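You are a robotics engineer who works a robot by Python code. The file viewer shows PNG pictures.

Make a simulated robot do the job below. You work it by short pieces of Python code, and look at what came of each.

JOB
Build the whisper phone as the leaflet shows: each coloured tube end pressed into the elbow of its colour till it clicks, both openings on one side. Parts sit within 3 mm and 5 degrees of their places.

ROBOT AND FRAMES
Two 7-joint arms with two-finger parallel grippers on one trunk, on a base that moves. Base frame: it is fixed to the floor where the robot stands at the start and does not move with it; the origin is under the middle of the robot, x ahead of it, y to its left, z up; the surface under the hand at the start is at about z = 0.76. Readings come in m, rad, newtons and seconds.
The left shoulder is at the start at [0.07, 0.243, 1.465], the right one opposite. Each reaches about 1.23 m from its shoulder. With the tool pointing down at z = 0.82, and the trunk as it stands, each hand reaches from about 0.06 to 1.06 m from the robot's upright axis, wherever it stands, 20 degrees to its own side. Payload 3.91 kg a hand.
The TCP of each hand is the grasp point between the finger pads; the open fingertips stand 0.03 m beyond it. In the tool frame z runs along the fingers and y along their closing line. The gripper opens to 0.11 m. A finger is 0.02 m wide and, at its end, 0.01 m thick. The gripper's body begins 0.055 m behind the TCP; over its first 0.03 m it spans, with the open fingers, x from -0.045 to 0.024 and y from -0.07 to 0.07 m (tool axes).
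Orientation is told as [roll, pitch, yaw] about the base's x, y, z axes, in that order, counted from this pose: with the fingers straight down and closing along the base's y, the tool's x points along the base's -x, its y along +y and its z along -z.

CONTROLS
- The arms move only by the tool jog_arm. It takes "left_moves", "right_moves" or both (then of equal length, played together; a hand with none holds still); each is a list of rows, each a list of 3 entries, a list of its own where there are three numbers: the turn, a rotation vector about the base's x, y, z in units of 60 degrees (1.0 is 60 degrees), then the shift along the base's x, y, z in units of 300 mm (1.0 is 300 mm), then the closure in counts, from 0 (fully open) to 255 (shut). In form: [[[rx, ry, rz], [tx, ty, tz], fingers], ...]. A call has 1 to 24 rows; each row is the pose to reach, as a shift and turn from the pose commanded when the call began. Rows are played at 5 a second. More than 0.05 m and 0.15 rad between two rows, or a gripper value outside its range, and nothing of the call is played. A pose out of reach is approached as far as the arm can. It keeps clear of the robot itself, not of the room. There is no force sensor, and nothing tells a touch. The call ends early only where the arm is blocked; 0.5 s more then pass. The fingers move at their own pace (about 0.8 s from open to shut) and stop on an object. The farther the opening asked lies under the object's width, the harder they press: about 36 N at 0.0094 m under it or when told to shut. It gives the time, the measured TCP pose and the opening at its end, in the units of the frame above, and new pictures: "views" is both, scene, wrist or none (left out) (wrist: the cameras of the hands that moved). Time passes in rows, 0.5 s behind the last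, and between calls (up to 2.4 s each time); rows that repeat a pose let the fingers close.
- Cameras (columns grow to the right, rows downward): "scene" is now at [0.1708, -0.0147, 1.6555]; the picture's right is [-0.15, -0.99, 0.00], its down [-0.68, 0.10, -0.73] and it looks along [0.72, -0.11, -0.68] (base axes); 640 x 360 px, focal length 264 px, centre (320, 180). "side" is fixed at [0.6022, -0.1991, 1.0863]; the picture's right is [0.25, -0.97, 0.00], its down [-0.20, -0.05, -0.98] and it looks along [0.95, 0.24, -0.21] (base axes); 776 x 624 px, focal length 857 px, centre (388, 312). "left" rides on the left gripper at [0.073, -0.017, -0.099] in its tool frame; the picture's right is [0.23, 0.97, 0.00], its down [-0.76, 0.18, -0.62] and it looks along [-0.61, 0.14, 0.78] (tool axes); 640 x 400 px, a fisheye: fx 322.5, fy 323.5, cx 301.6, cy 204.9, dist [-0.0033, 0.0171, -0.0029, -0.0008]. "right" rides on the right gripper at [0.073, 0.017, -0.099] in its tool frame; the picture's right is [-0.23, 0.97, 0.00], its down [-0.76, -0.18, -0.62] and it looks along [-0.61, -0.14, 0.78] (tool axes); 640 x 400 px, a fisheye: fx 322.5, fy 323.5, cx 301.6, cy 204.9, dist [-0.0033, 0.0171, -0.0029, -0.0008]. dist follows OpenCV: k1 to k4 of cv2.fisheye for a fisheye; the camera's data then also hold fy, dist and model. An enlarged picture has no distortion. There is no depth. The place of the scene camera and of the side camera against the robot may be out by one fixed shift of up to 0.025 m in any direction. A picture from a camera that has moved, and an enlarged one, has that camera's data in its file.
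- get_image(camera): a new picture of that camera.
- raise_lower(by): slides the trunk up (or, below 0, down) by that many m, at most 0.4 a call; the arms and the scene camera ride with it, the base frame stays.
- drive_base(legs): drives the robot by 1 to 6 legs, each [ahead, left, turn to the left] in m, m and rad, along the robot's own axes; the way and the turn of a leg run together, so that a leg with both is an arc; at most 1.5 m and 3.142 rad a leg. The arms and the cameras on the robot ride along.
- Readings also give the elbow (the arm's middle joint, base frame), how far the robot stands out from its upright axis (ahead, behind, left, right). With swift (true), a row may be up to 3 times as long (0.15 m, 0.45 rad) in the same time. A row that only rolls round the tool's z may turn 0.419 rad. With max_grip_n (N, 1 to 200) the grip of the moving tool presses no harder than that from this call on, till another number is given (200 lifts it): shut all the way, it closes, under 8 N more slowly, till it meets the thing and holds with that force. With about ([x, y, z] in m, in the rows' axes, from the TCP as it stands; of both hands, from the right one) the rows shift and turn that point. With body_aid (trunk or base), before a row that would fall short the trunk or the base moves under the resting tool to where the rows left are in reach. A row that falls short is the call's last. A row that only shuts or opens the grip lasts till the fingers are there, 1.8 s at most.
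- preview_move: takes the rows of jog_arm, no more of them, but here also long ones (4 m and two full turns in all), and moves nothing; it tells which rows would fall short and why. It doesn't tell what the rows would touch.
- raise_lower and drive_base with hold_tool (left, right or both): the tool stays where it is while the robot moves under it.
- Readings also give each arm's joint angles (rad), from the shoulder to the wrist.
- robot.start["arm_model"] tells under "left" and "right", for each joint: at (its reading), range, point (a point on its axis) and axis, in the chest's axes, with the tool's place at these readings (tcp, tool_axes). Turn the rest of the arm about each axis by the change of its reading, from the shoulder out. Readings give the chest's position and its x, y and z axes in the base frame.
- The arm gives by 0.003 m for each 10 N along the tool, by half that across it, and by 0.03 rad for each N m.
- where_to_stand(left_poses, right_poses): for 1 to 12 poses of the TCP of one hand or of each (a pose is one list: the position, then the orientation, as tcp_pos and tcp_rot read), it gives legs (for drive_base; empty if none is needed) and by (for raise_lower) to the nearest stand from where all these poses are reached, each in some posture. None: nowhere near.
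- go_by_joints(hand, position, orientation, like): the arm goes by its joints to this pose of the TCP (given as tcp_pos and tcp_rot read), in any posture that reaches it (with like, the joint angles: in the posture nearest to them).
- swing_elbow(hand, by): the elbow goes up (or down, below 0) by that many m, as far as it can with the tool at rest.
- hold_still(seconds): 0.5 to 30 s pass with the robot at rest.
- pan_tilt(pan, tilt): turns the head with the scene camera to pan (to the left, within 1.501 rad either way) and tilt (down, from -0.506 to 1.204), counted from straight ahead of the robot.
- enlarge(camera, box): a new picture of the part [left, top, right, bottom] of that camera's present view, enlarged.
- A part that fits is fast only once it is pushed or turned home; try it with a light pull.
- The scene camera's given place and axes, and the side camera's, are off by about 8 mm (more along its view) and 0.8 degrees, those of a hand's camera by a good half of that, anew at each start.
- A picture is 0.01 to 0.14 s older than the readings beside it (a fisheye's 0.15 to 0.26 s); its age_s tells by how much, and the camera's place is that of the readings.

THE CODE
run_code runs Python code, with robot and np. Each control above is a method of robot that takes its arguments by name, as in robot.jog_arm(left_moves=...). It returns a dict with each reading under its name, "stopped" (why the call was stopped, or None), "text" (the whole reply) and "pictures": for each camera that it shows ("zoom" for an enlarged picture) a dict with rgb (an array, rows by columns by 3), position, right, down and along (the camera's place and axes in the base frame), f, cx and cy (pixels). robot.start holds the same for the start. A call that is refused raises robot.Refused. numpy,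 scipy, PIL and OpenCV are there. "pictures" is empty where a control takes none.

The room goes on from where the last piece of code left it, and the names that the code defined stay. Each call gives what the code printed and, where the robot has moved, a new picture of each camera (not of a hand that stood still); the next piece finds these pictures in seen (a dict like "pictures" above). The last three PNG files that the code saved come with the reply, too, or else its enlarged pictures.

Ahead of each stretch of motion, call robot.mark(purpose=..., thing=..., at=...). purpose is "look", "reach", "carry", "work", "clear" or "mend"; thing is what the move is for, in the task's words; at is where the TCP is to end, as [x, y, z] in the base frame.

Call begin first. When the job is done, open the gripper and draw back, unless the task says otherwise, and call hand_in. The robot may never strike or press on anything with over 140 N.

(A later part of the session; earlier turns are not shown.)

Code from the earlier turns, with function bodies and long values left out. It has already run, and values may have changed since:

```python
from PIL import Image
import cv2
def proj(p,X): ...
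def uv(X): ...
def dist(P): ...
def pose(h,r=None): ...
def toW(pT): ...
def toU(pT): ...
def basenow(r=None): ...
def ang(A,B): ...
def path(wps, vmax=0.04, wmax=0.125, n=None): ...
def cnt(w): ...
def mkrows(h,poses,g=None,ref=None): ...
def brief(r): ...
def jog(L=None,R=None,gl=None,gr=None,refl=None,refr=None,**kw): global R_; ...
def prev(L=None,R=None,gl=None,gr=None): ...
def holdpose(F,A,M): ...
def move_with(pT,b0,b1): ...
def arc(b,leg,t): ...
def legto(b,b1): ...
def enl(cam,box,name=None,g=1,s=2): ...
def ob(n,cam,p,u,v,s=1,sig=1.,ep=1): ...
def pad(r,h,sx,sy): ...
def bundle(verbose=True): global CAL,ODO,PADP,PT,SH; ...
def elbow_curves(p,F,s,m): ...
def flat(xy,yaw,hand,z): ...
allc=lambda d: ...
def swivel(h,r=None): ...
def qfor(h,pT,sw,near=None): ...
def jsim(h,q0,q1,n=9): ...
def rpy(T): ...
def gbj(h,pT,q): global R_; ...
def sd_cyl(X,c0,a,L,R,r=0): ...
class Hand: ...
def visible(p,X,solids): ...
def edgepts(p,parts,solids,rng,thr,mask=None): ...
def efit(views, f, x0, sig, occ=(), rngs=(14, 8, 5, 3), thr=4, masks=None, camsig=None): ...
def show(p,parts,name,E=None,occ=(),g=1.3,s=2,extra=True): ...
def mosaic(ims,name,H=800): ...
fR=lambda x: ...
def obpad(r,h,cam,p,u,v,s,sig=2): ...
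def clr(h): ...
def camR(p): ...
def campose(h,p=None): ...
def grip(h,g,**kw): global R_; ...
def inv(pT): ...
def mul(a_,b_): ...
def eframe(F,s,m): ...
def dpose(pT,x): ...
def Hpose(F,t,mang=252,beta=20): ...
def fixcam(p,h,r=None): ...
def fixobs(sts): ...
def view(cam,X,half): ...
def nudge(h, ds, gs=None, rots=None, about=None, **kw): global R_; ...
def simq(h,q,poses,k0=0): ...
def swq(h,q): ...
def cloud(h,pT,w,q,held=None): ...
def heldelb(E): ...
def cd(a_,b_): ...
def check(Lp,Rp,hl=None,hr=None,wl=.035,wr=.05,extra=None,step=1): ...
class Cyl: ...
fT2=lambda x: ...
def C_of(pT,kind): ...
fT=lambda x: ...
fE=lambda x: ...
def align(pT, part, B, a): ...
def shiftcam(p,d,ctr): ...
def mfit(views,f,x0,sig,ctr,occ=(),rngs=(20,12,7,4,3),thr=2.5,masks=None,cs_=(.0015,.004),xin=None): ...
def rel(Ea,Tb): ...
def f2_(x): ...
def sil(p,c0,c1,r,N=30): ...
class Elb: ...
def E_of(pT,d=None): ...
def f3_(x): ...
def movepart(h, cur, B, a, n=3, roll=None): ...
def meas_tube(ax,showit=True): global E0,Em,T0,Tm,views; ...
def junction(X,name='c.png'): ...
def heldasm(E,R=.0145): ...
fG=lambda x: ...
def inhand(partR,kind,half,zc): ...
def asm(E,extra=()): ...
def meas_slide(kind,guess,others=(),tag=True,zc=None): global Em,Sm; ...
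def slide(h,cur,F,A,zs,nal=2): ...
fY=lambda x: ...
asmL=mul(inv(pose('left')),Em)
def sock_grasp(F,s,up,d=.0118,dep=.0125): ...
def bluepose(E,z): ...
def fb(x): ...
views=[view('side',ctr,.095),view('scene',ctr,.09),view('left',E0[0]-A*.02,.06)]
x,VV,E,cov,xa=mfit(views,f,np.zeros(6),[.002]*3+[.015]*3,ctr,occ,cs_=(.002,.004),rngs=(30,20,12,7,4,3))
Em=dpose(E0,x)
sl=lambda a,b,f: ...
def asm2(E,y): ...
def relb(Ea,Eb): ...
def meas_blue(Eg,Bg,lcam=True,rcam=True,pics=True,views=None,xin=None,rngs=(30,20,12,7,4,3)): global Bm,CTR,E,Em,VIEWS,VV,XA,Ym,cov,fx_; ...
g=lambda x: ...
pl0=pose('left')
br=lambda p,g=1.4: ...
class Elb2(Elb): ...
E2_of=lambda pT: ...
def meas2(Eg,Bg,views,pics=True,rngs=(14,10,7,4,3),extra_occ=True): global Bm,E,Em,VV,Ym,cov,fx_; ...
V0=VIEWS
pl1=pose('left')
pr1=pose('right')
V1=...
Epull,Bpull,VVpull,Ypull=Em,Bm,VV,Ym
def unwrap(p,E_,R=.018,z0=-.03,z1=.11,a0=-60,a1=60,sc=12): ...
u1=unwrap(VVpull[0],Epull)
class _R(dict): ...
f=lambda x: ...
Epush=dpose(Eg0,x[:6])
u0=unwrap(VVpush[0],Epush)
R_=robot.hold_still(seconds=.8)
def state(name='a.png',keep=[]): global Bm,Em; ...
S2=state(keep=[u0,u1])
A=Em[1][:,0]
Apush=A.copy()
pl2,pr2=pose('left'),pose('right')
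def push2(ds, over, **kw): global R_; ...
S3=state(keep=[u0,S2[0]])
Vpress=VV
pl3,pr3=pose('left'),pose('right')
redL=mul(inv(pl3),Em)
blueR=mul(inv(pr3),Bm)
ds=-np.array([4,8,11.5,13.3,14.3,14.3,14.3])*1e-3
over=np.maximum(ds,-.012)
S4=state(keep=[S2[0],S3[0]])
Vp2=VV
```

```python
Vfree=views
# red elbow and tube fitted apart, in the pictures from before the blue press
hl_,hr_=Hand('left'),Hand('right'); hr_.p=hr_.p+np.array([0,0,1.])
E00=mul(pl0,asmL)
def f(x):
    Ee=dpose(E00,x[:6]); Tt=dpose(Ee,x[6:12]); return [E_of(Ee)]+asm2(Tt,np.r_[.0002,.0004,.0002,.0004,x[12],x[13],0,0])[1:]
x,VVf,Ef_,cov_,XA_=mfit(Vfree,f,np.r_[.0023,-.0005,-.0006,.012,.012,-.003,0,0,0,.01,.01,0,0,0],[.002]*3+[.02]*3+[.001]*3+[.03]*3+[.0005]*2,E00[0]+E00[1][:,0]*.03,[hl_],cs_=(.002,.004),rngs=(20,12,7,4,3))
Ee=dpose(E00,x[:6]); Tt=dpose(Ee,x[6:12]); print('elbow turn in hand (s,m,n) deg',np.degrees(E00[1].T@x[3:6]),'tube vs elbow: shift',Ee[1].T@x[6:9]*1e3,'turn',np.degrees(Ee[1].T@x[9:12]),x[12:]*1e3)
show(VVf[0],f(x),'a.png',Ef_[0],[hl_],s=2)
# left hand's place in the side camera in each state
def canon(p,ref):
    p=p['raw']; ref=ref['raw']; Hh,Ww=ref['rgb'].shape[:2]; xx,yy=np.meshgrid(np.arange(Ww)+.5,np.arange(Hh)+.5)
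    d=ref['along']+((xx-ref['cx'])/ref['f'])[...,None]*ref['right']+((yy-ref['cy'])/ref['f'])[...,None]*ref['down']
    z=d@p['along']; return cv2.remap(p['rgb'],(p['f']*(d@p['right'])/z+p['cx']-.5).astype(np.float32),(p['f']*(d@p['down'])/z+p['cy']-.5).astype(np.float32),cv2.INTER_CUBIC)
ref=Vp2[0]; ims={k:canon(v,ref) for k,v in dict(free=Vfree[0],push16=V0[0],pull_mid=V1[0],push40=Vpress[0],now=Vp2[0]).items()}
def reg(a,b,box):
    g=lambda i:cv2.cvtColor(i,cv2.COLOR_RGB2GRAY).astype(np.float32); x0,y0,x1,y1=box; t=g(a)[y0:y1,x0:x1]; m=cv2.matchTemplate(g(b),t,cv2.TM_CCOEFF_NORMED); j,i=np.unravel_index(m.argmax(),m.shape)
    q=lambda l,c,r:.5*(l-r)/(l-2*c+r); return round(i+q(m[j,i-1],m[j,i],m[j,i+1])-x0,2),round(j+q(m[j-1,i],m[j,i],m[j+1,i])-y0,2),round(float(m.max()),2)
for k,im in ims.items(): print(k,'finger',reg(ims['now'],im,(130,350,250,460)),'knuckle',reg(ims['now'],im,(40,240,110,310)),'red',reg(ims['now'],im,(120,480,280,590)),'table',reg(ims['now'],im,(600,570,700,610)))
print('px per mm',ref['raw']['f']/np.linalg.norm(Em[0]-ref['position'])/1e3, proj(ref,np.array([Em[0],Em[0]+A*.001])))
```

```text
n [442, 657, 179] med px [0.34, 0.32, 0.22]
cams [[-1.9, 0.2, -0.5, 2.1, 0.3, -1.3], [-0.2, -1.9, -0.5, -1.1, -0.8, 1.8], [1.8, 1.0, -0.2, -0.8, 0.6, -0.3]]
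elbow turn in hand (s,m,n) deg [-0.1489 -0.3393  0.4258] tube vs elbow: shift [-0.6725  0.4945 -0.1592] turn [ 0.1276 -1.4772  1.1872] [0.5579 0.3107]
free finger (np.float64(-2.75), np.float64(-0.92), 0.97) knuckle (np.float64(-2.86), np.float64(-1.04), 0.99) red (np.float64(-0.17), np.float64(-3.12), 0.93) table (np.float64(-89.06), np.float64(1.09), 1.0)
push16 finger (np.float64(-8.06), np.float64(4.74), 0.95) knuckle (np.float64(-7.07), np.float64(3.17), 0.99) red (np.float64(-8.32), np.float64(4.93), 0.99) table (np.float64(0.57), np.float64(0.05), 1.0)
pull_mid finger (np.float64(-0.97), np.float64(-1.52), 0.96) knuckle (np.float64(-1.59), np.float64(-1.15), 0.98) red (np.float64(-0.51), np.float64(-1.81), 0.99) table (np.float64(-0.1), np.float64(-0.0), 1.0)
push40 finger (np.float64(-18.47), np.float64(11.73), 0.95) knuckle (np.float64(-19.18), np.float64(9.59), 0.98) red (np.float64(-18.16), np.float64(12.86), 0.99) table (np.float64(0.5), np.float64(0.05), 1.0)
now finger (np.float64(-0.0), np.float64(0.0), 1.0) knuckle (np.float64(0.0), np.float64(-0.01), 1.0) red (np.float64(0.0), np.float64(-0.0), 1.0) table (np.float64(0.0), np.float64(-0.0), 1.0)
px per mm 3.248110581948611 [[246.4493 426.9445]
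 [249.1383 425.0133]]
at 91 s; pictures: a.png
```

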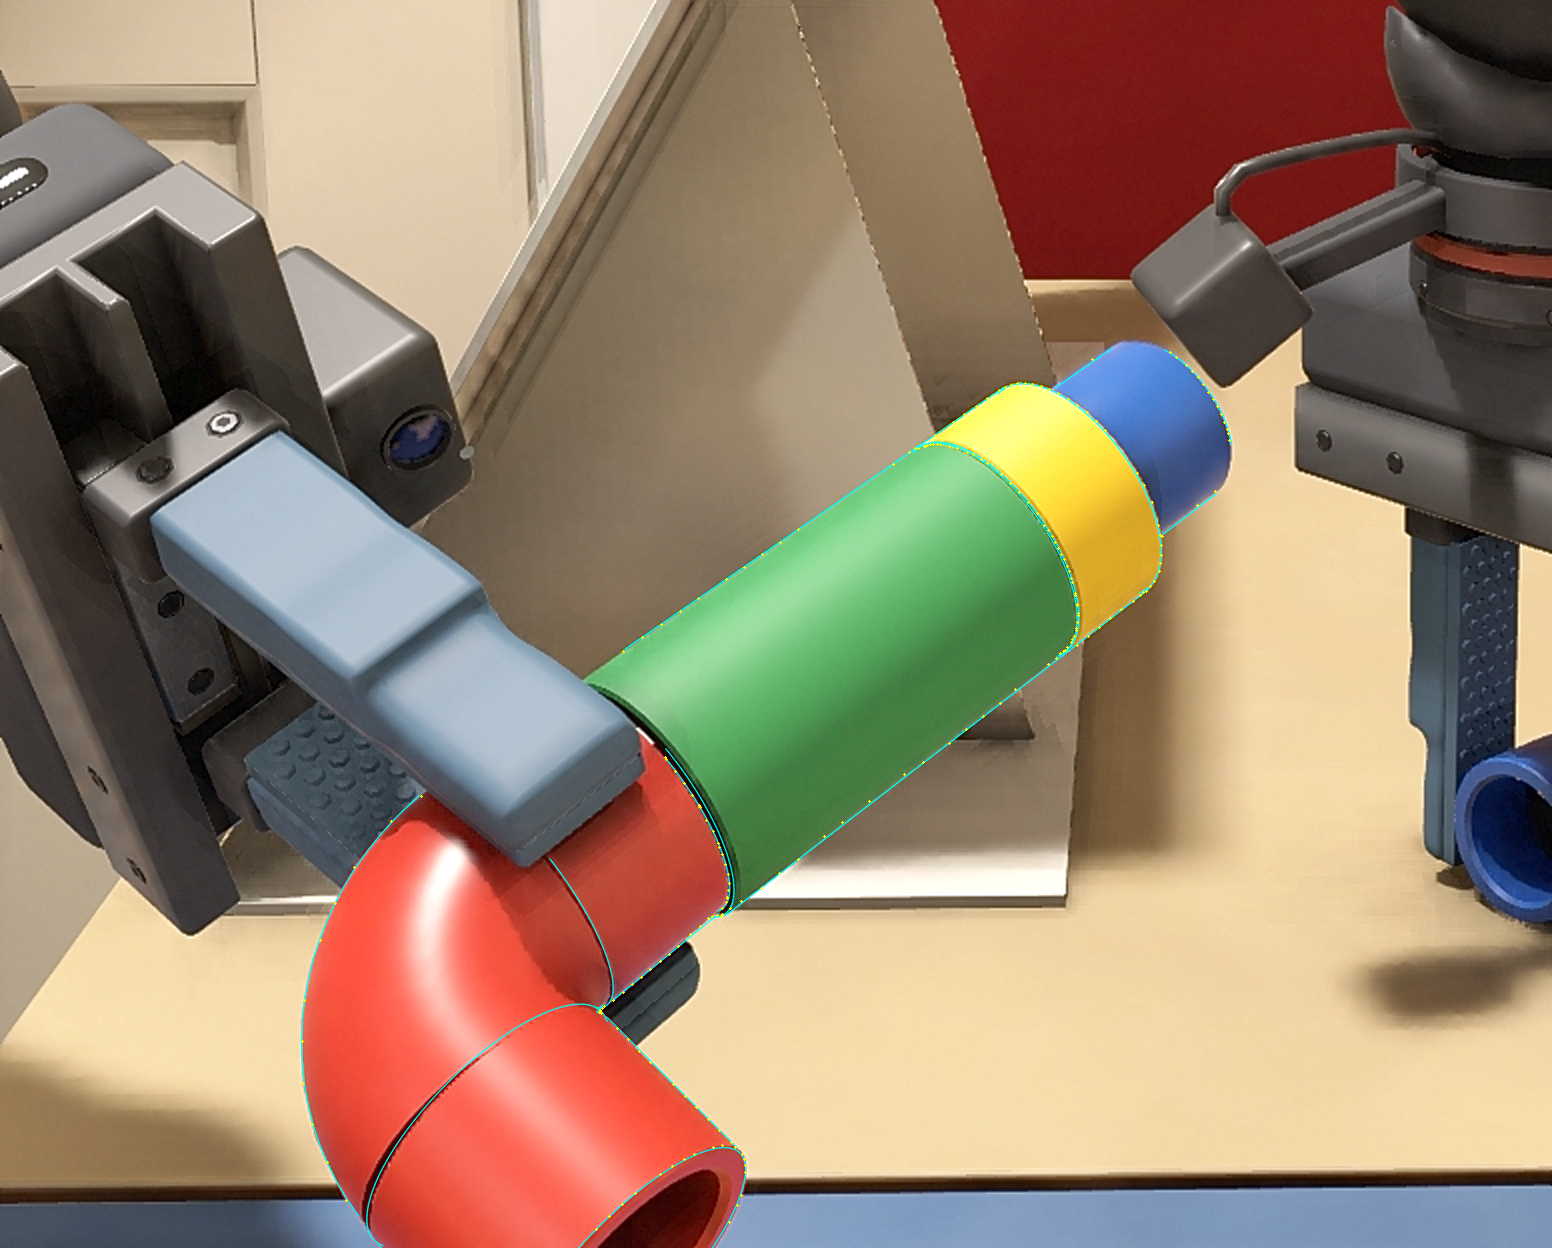

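```python
ims_=[robot.enlarge(camera='scene',box=b)['pictures']['zoom']['rgb'] for b in([190,75,270,130],[245,95,325,150],[190,125,320,205])]
for i,n_ in zip(ims_,'abc'): Image.fromarray(cv2.resize(i,None,fx=2,fy=2,interpolation=cv2.INTER_CUBIC)).save(n_+'.png')
print([i.shape for i in ims_])
```

```text
[(360, 640, 3), (360, 640, 3), (360, 640, 3)]
at 91 s; pictures: a.png, b.png, c.png
```

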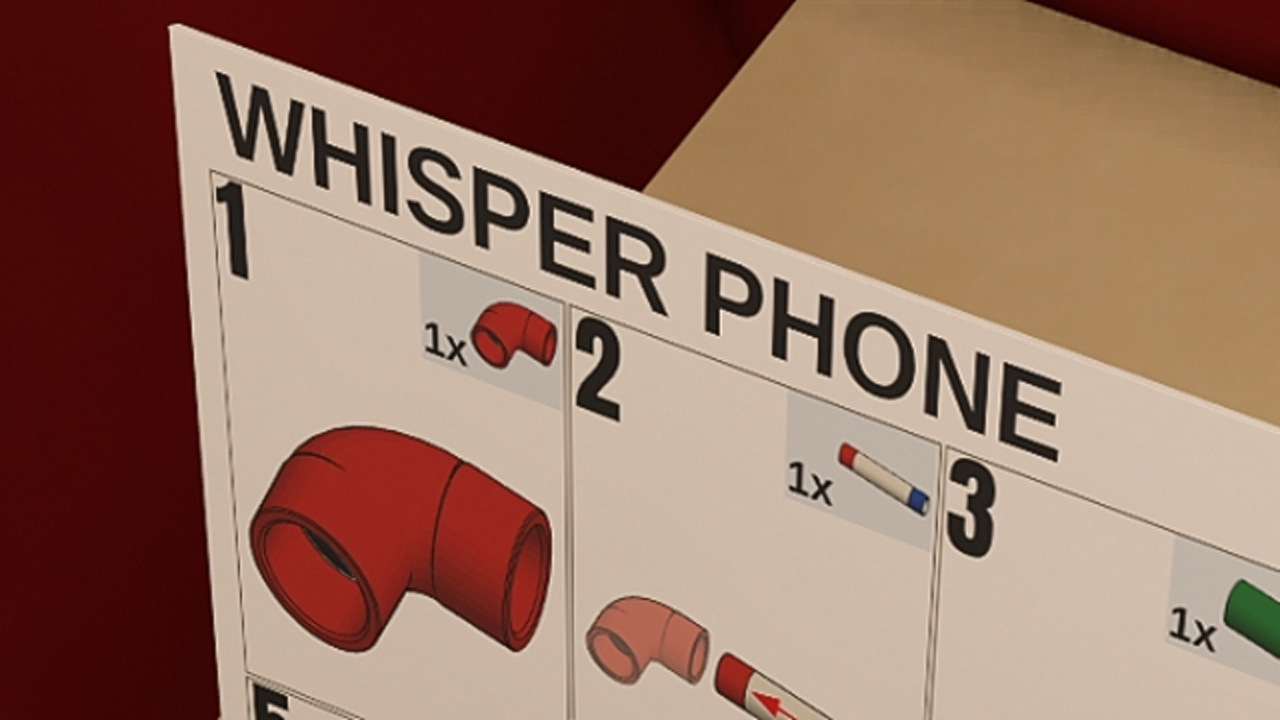

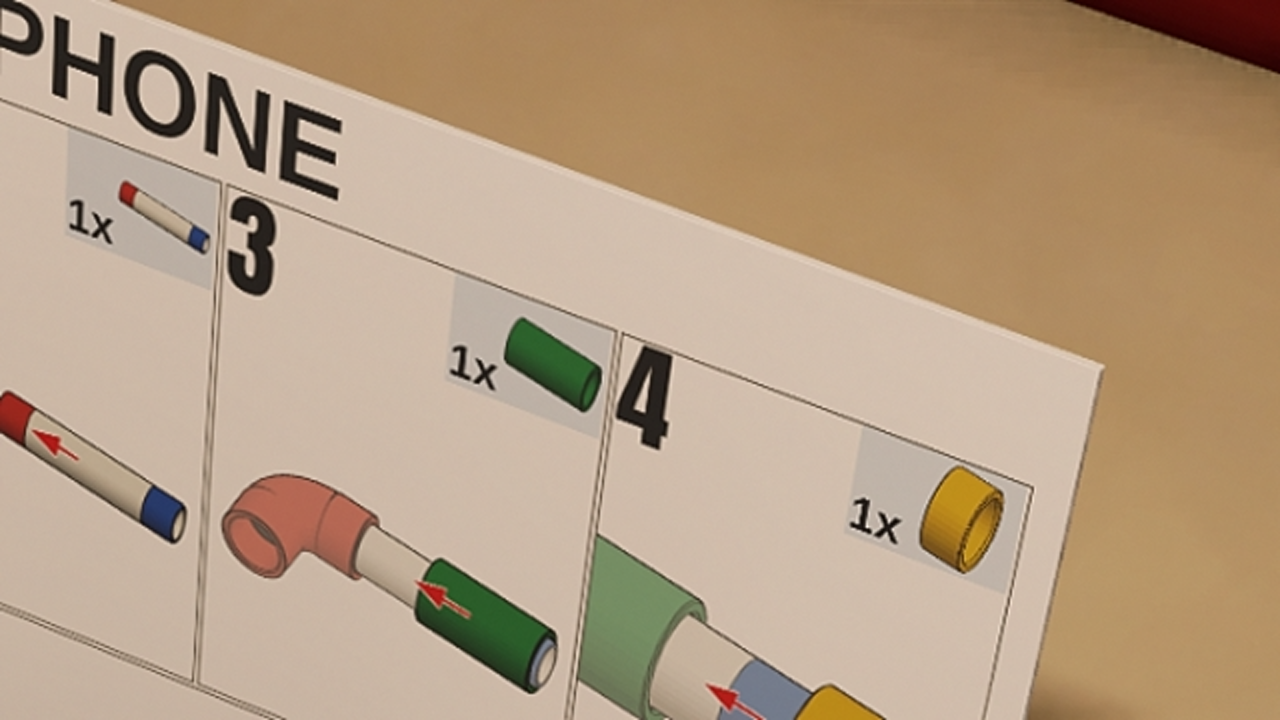

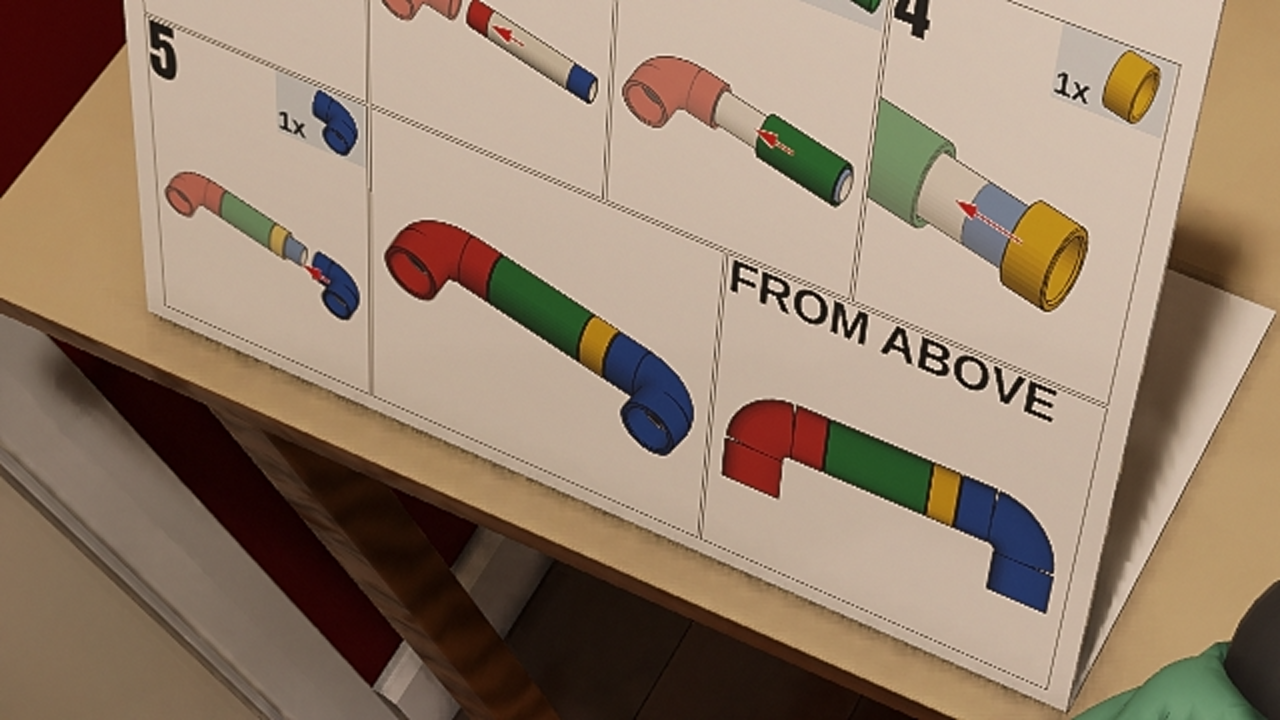

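```python
REF=Vp2[0]; REFIM=canon(REF,REF); pxA=np.diff(proj(REF,np.array([Em[0],Em[0]+A*.001])),axis=0)[0]
def tension(v,ref=None):
    im=canon(v,REF); out=[]
    for nm,box in dict(lfinger=(130,350,250,460),red=(120,480,280,590),blue=(560,255,690,355),rfinger=(490,250,550,345)).items():
        d=np.array(reg(REFIM if ref is None else ref,im,box)[:2]); out.append('%s %s along %.2f'%(nm,d,d@pxA/(pxA@pxA)))
    print('; '.join(out))
tension(Vpress[0]); tension(V1[0])
robot.mark(purpose='work',thing='light pull on the blue elbow',at=[float(x) for x in pose('right')[0]+Apush*.003])
r=nudge('right',[Apush*.0015,Apush*.003,Apush*.003,Apush*.003])
S5=state(keep=[S3[0],S4[0]]); Vp3=VV; tension(VV[0])
pb=view('side',Em[0],.028); Image.fromarray(br(pb,1.5)).save('b.png')
```

```text
lfinger [-18.47  11.73] along -6.60; red [-18.16  12.86] along -6.72; blue [-17.5  13.1] along -6.60; rfinger [-18.79  13.3 ] along -6.95
lfinger [-0.97 -1.52] along 0.03; red [-0.51 -1.81] along 0.19; blue [-0.39 -1.11] along 0.10; rfinger [-0.44 -1.47] along 0.15
moved mm [ 1.2813 -1.4589  0.    ] asked [ 1.9393 -2.0845  0.9455]
t 92.0 stopped None
left uvz [ 0.9181 -0.2551  0.8975] rot [-1.285, -0.373, -0.558] w 0.0345 q [0.255, 0.222, -1.25, 1.77, 0.789, -0.368, 0.684] elb [1.2754 0.3285 0.949 ]
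right uvz [ 0.969  -0.3469  0.9403] rot [0.491, -0.333, -0.569] w 0.035 q [1.1, 1.361, -1.89, 2.145, 1.072, -0.419, 0.806] elb [ 0.4546 -0.3872  1.3894]
n [484, 372, 387, 258, 147] med px [0.32, 0.39, 0.29, 0.4, 0.25]
cams [[-1.4, 0.9, -0.5, -0.7, -0.0, 0.8], [-1.7, 0.7, -0.3, -0.2, 0.1, 1.4], [-0.6, -1.1, 0.6, -0.9, -1.1, 0.6], [-0.0, 0.2, 0.2, 1.6, 1.0, -2.3], [2.5, -0.1, 0.1, -0.3, -0.3, -0.9]]
sleeves [ 0.67 -0.07  0.32  0.13  1.03  0.58 -3.72  6.75]
depth mm 18.68  lateral (m,n) mm [ 0.23 -0.29]  turn deg (roll,about m,about n) [ 0.35  0.09 -1.12]
lfinger [-0.15  0.05] along -0.05; red [-0.14  0.79] along -0.17; blue [ 5.91 -3.17] along 2.01; rfinger [ 5.89 -3.33] along 2.03
at 92 s; pictures: scene, side, a.png, b.png
```

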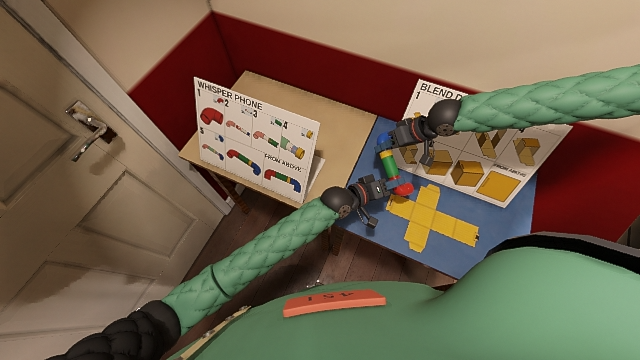

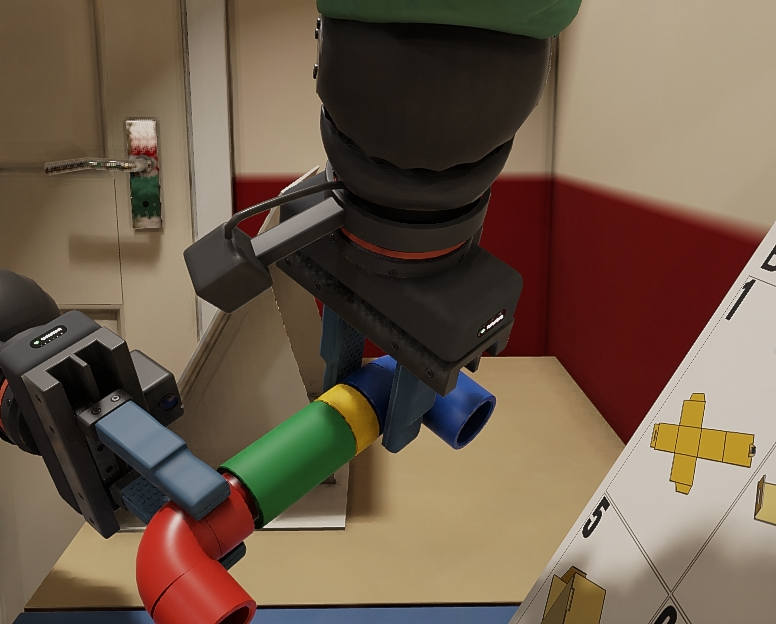

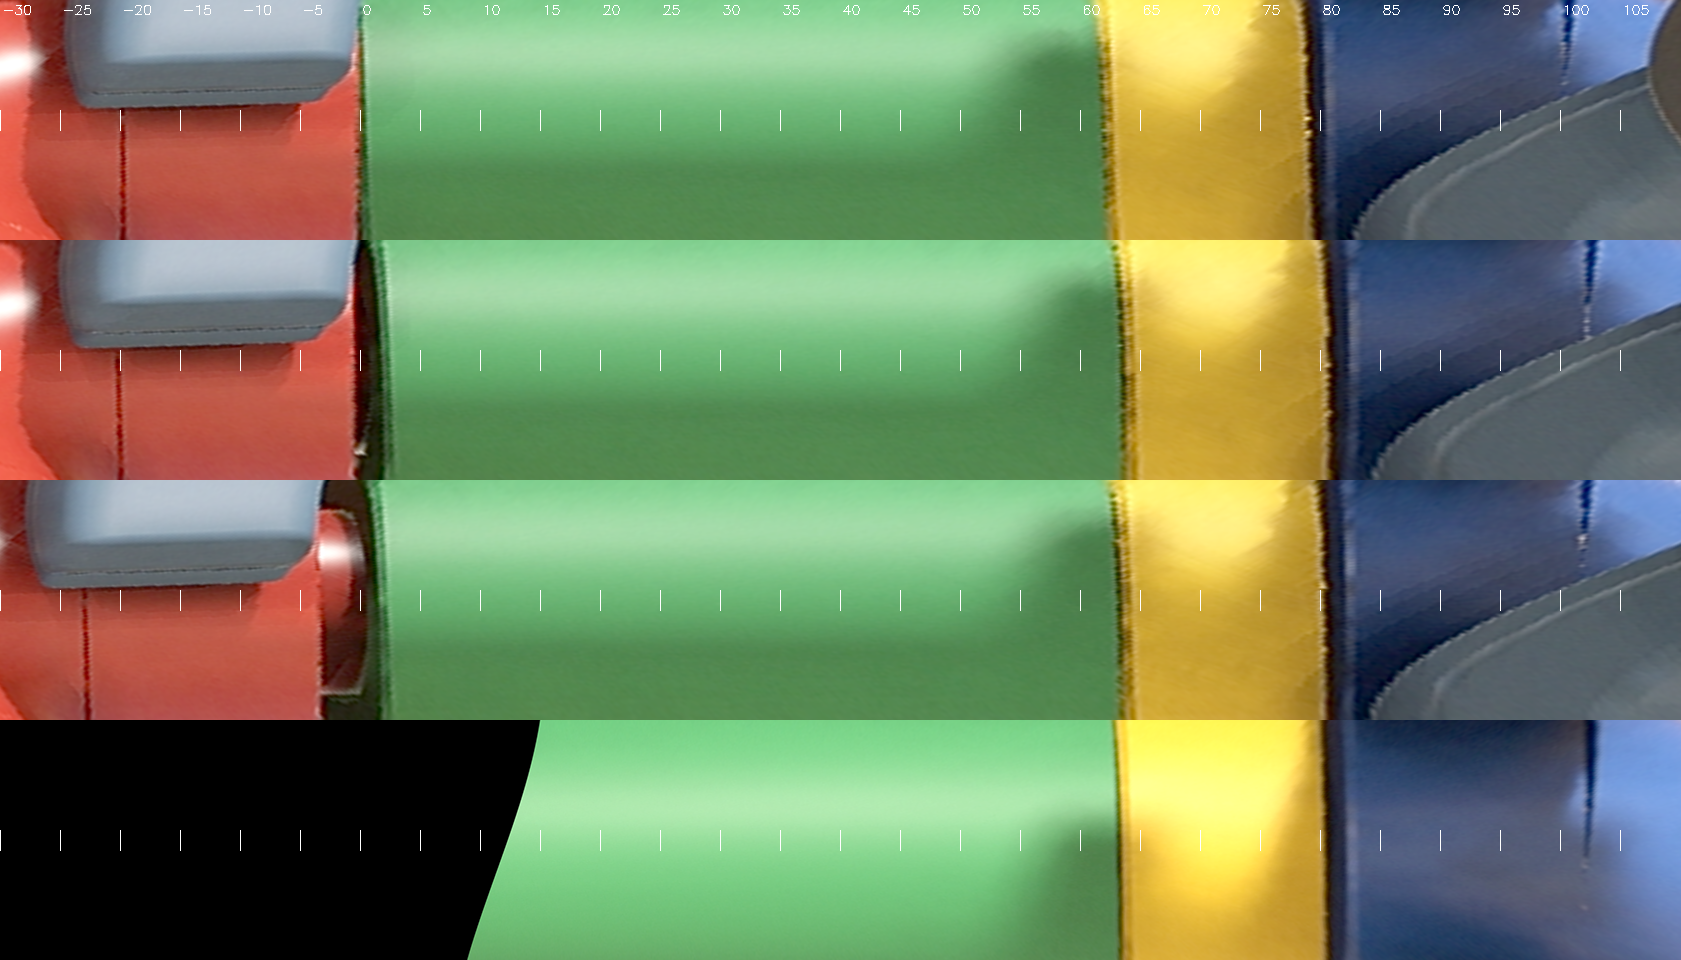

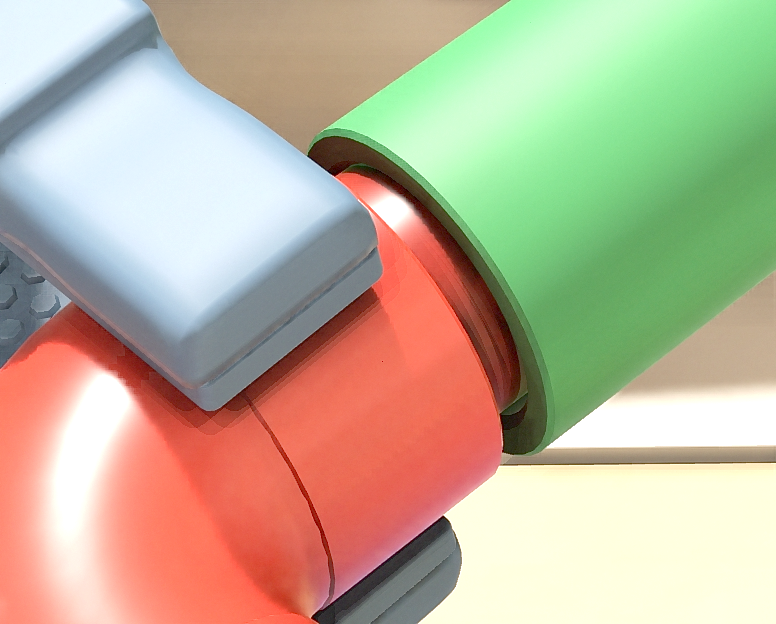

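```python
def seps(V,Eg,Bg,hands,name=None,rim=False):
    A=Eg[1][:,0]; ctr=Eg[0]+A*.04+Eg[1][:,1]*.012; z=(Bg[0]-Eg[0])@A
    def f(x):
        Ee=dpose(Eg,x[:6]); Bb=dpose(Bg,x[6:12]); G=dpose((Eg[0]+A*(z-.0808),Eg[1]),x[12:18]); Y=dpose((Eg[0]+A*(z-.018),Eg[1]),x[18:24])
        return [(E_of if rim else E2_of)(Ee),Cyl(G[0],G[1][:,0],'green'),Cyl(Y[0],Y[1][:,0],'yellow'),E2_of(Bb)]
    x,VV,E,cov,XA=mfit(V,f,np.zeros(24),[.003]*3+[.04]*3+[.003]*3+[.04]*3+[.002]*3+[.02]*3+[.002]*3+[.02]*3,ctr,hands,cs_=(.002,.003),rngs=(14,10,7,4,3,3))
    Ee=dpose(Eg,x[:6]); Bb=dpose(Bg,x[6:12]); G=dpose((Eg[0]+A*(z-.0808),Eg[1]),x[12:18]); relb(Ee,Bb)
    print('green in red frame',Ee[1].T@(G[0]-Ee[0])*1e3,np.degrees(Ee[1].T@G[1][:,0])[1:],'sd deg',np.degrees(np.sqrt(np.diag(cov))[[3,4,5,9,10,11]]))
    if name: Image.fromarray(show(VV[0],f(x),None,E[0],hands,s=2)).save(name)
    return Ee,Bb,G,VV,E,f(x)
def hands_at(pl,pr):
    a_,b_=Hand('left'),Hand('right'); a_.p,a_.T=pl; b_.p,b_.T=pr; return [a_,b_]
strip=lambda V:[{k:v for k,v in p.items()} for p in V]
print('40 N'); o3=seps(Vpress,S3[2],S3[3],hands_at(pl3,pr3),'a.png'); print(mul(inv(pl3),o3[0])); print(mul(inv(pr3),o3[1]))
print('now'); En=(S5[2][0]-A*.0028,S5[2][1]); o5=seps(Vp3,En,S5[3],[Hand('left'),Hand('right')],'b.png',rim=True); print(mul(inv(pose('left')),o5[0])); print(mul(inv(pose('right')),o5[1]))
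Image.fromarray(show(o5[3][4],o5[5],None,o5[4][4],[Hand('left')],s=2)).save('c.png')
```

```text
40 N
n [511, 378, 414, 219, 162] med px [0.3, 0.38, 0.24, 0.26, 0.33]
cams [[0.2, 0.1, 0.2, 0.6, 0.1, -0.1], [0.1, 0.1, 0.2, 0.5, 0.3, 0.4], [0.1, -0.2, -0.3, -0.6, -0.8, 0.5], [0.1, 0.1, 0.2, 0.4, 0.1, -0.8], [0.2, -0.0, 0.2, -0.8, 0.6, -0.2]]
depth mm 20.18  lateral (m,n) mm [ 0.45 -0.78]  turn deg (roll,about m,about n) [ 0.54 -0.54 -0.85]
green in red frame [-0.4743  0.4411  0.2369] [0.1308 0.0595] sd deg [0.4938 0.502  0.517  0.2377 0.7841 0.5692]
(array([-0.0146,  0.0015,  0.0188]), array([[-0.999 ,  0.0345,  0.0299],
       [ 0.0367,  0.2183,  0.9752],
       [ 0.0271,  0.9753, -0.2193]]))
(array([0.0101, 0.0009, 0.0177]), array([[ 0.9997, -0.0116, -0.0214],
       [-0.0121, -0.9996, -0.0256],
       [-0.021 ,  0.0259, -0.9994]]))
now
n [563, 376, 493, 250, 111] med px [0.33, 0.38, 0.33, 0.19, 0.27]
cams [[-0.7, -0.8, 0.4, 0.5, -0.5, 0.1], [0.2, -0.5, 0.2, 0.2, 0.4, 0.4], [0.8, -0.9, -0.7, -0.4, -0.7, 0.6], [0.4, -0.3, 0.2, 0.1, 0.2, -0.1], [-0.9, 3.8, 0.8, -0.2, 0.6, -1.2]]
depth mm 14.94  lateral (m,n) mm [0.61 0.97]  turn deg (roll,about m,about n) [ 0.69 -1.48 -0.88]
green in red frame [4.4074 0.6272 0.3267] [0.035  1.2044] sd deg [0.3929 0.4293 0.434  0.2395 0.7552 0.5353]
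(array([-0.0133,  0.0017,  0.0191]), array([[-0.9992,  0.0305,  0.026 ],
       [ 0.0319,  0.2137,  0.9764],
       [ 0.0243,  0.9764, -0.2145]]))
(array([ 0.0104, -0.0002,  0.0165]), array([[ 0.9997, -0.0131, -0.0218],
       [-0.0136, -0.9996, -0.0264],
       [-0.0215,  0.0267, -0.9994]]))
at 92 s; pictures: a.png, b.png, c.png
```

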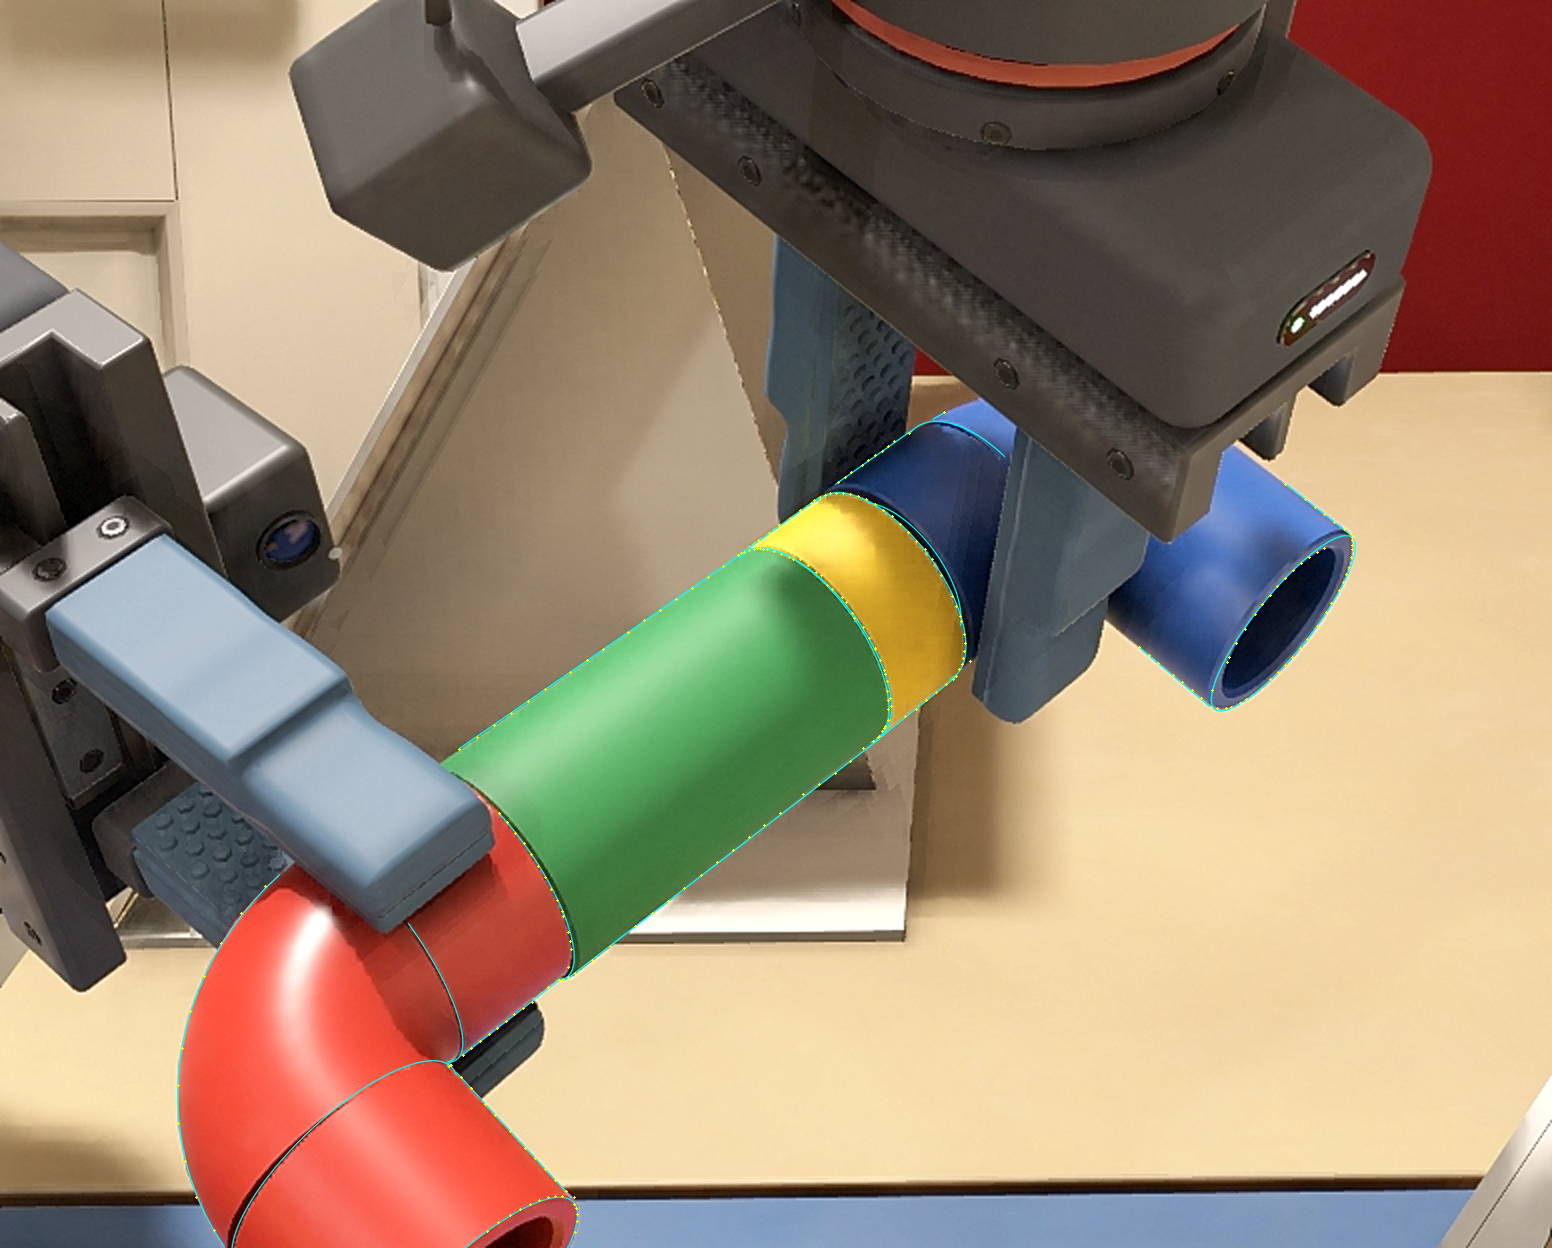

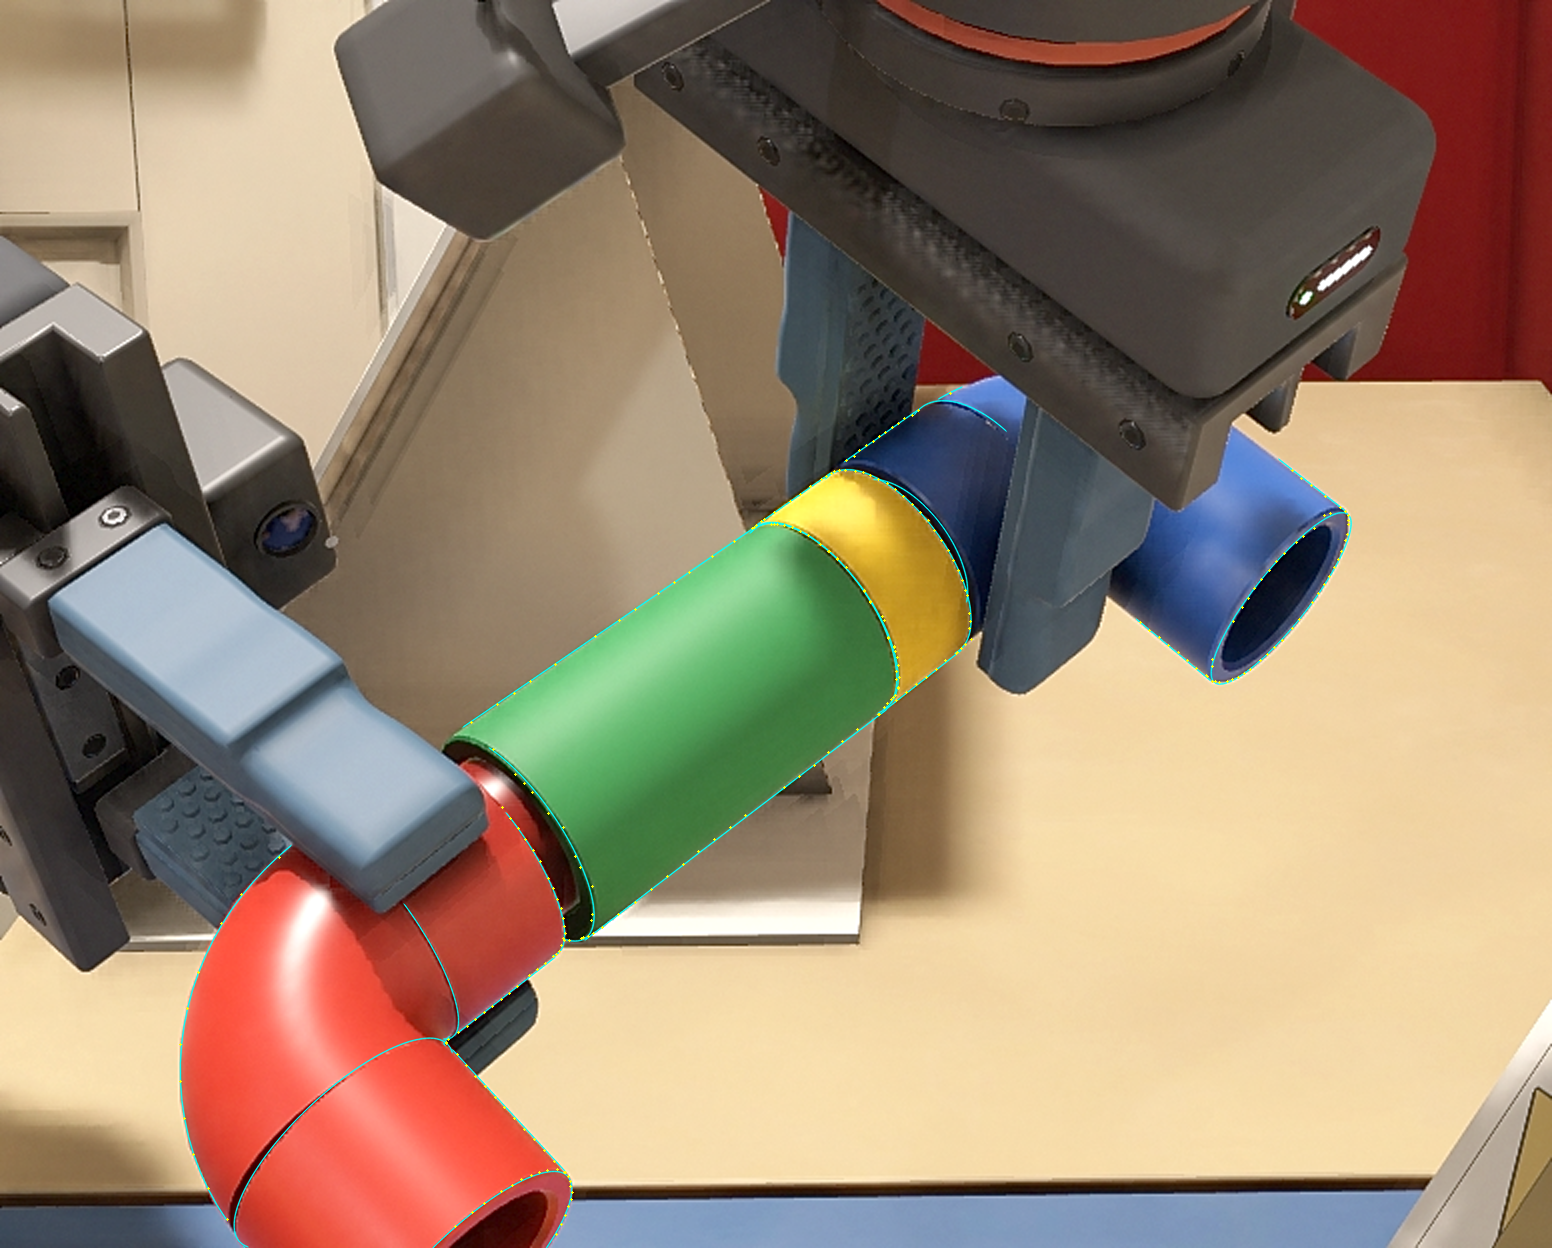

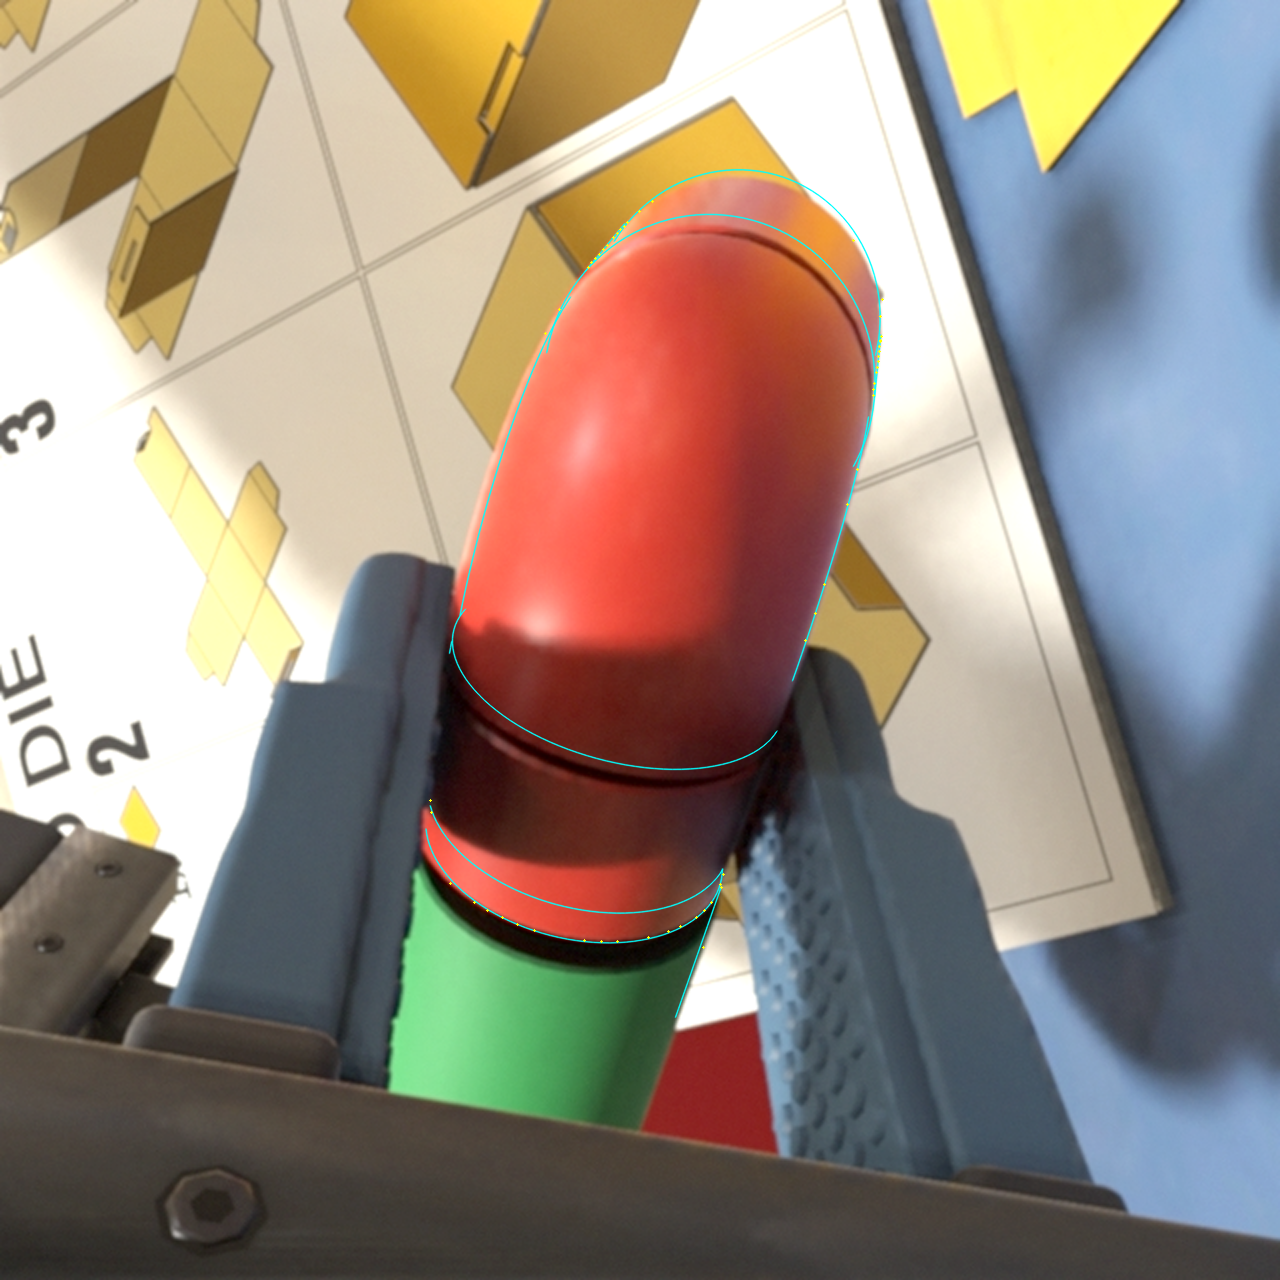

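```python
def getV(Eg,Bg):
    A=Eg[1][:,0]; ctr=Eg[0]+A*.05+Eg[1][:,1]*.012
    return [view('side',ctr,.115),view('side',Bg[0]+A*.005+Eg[1][:,1]*.015,.055),view('scene',ctr,.115),view('right',Bg[0]-A*.012,.06),view('left',Eg[0]-A*.02,.06),view('side',Eg[0]-A*.015+Eg[1][:,1]*.01,.055)]
redL=mul(inv(pl3),o3[0]); blueR=mul(inv(pr3),o3[1])
Eg=mul(pose('left'),redL); A=Eg[1][:,0]; Bg=eframe(Eg[0]+A*.0855,-A,Eg[1][:,1]); Vn=getV(Eg,Bg)
o6=seps(Vn,Eg,Bg,[Hand('left'),Hand('right')],'a.png',rim=True); print(mul(inv(pose('left')),o6[0])); print(mul(inv(pose('right')),o6[1]))
mosaic([show(o6[3][i],o6[5],None,o6[4][i],[Hand('left'),Hand('right')],s=2) for i in(4,3)],'b.png',950)
pc=view('scene',o6[1][0],.03); Image.fromarray(cv2.resize(br(pc,1.5),None,fx=2,fy=2,interpolation=cv2.INTER_CUBIC)).save('c.png')
```

```text
n [581, 393, 504, 238, 177, 261] med px [0.31, 0.36, 0.38, 0.3, 0.26, 0.42]
cams [[-0.8, 0.3, 0.5, 0.1, -0.1, 0.2], [-0.8, 0.3, 0.5, 0.1, -0.4, 0.8], [1.0, -1.7, 0.7, -0.9, -0.2, 0.9], [1.3, -0.1, 1.0, 0.8, 0.1, -1.9], [0.9, -0.1, -0.6, -1.1, 1.3, -0.1], [-1.1, 0.1, 0.7, 1.1, -0.8, -0.3]]
depth mm 15.18  lateral (m,n) mm [0.19 1.76]  turn deg (roll,about m,about n) [ 0.81 -1.11 -0.81]
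green in red frame [4.2869 0.4315 1.0104] [-0.1063  1.0859] sd deg [0.2572 0.2294 0.2451 0.2376 0.7499 0.5409]
(array([-0.0142,  0.0012,  0.0187]), array([[-0.9992,  0.0336,  0.0221],
       [ 0.0287,  0.2123,  0.9768],
       [ 0.0282,  0.9766, -0.2131]]))
(array([0.0096, 0.0005, 0.0165]), array([[ 0.9999, -0.0087, -0.0114],
       [-0.009 , -0.9996, -0.0272],
       [-0.0112,  0.0273, -0.9996]]))
at 92 s; pictures: a.png, b.png, c.png
```

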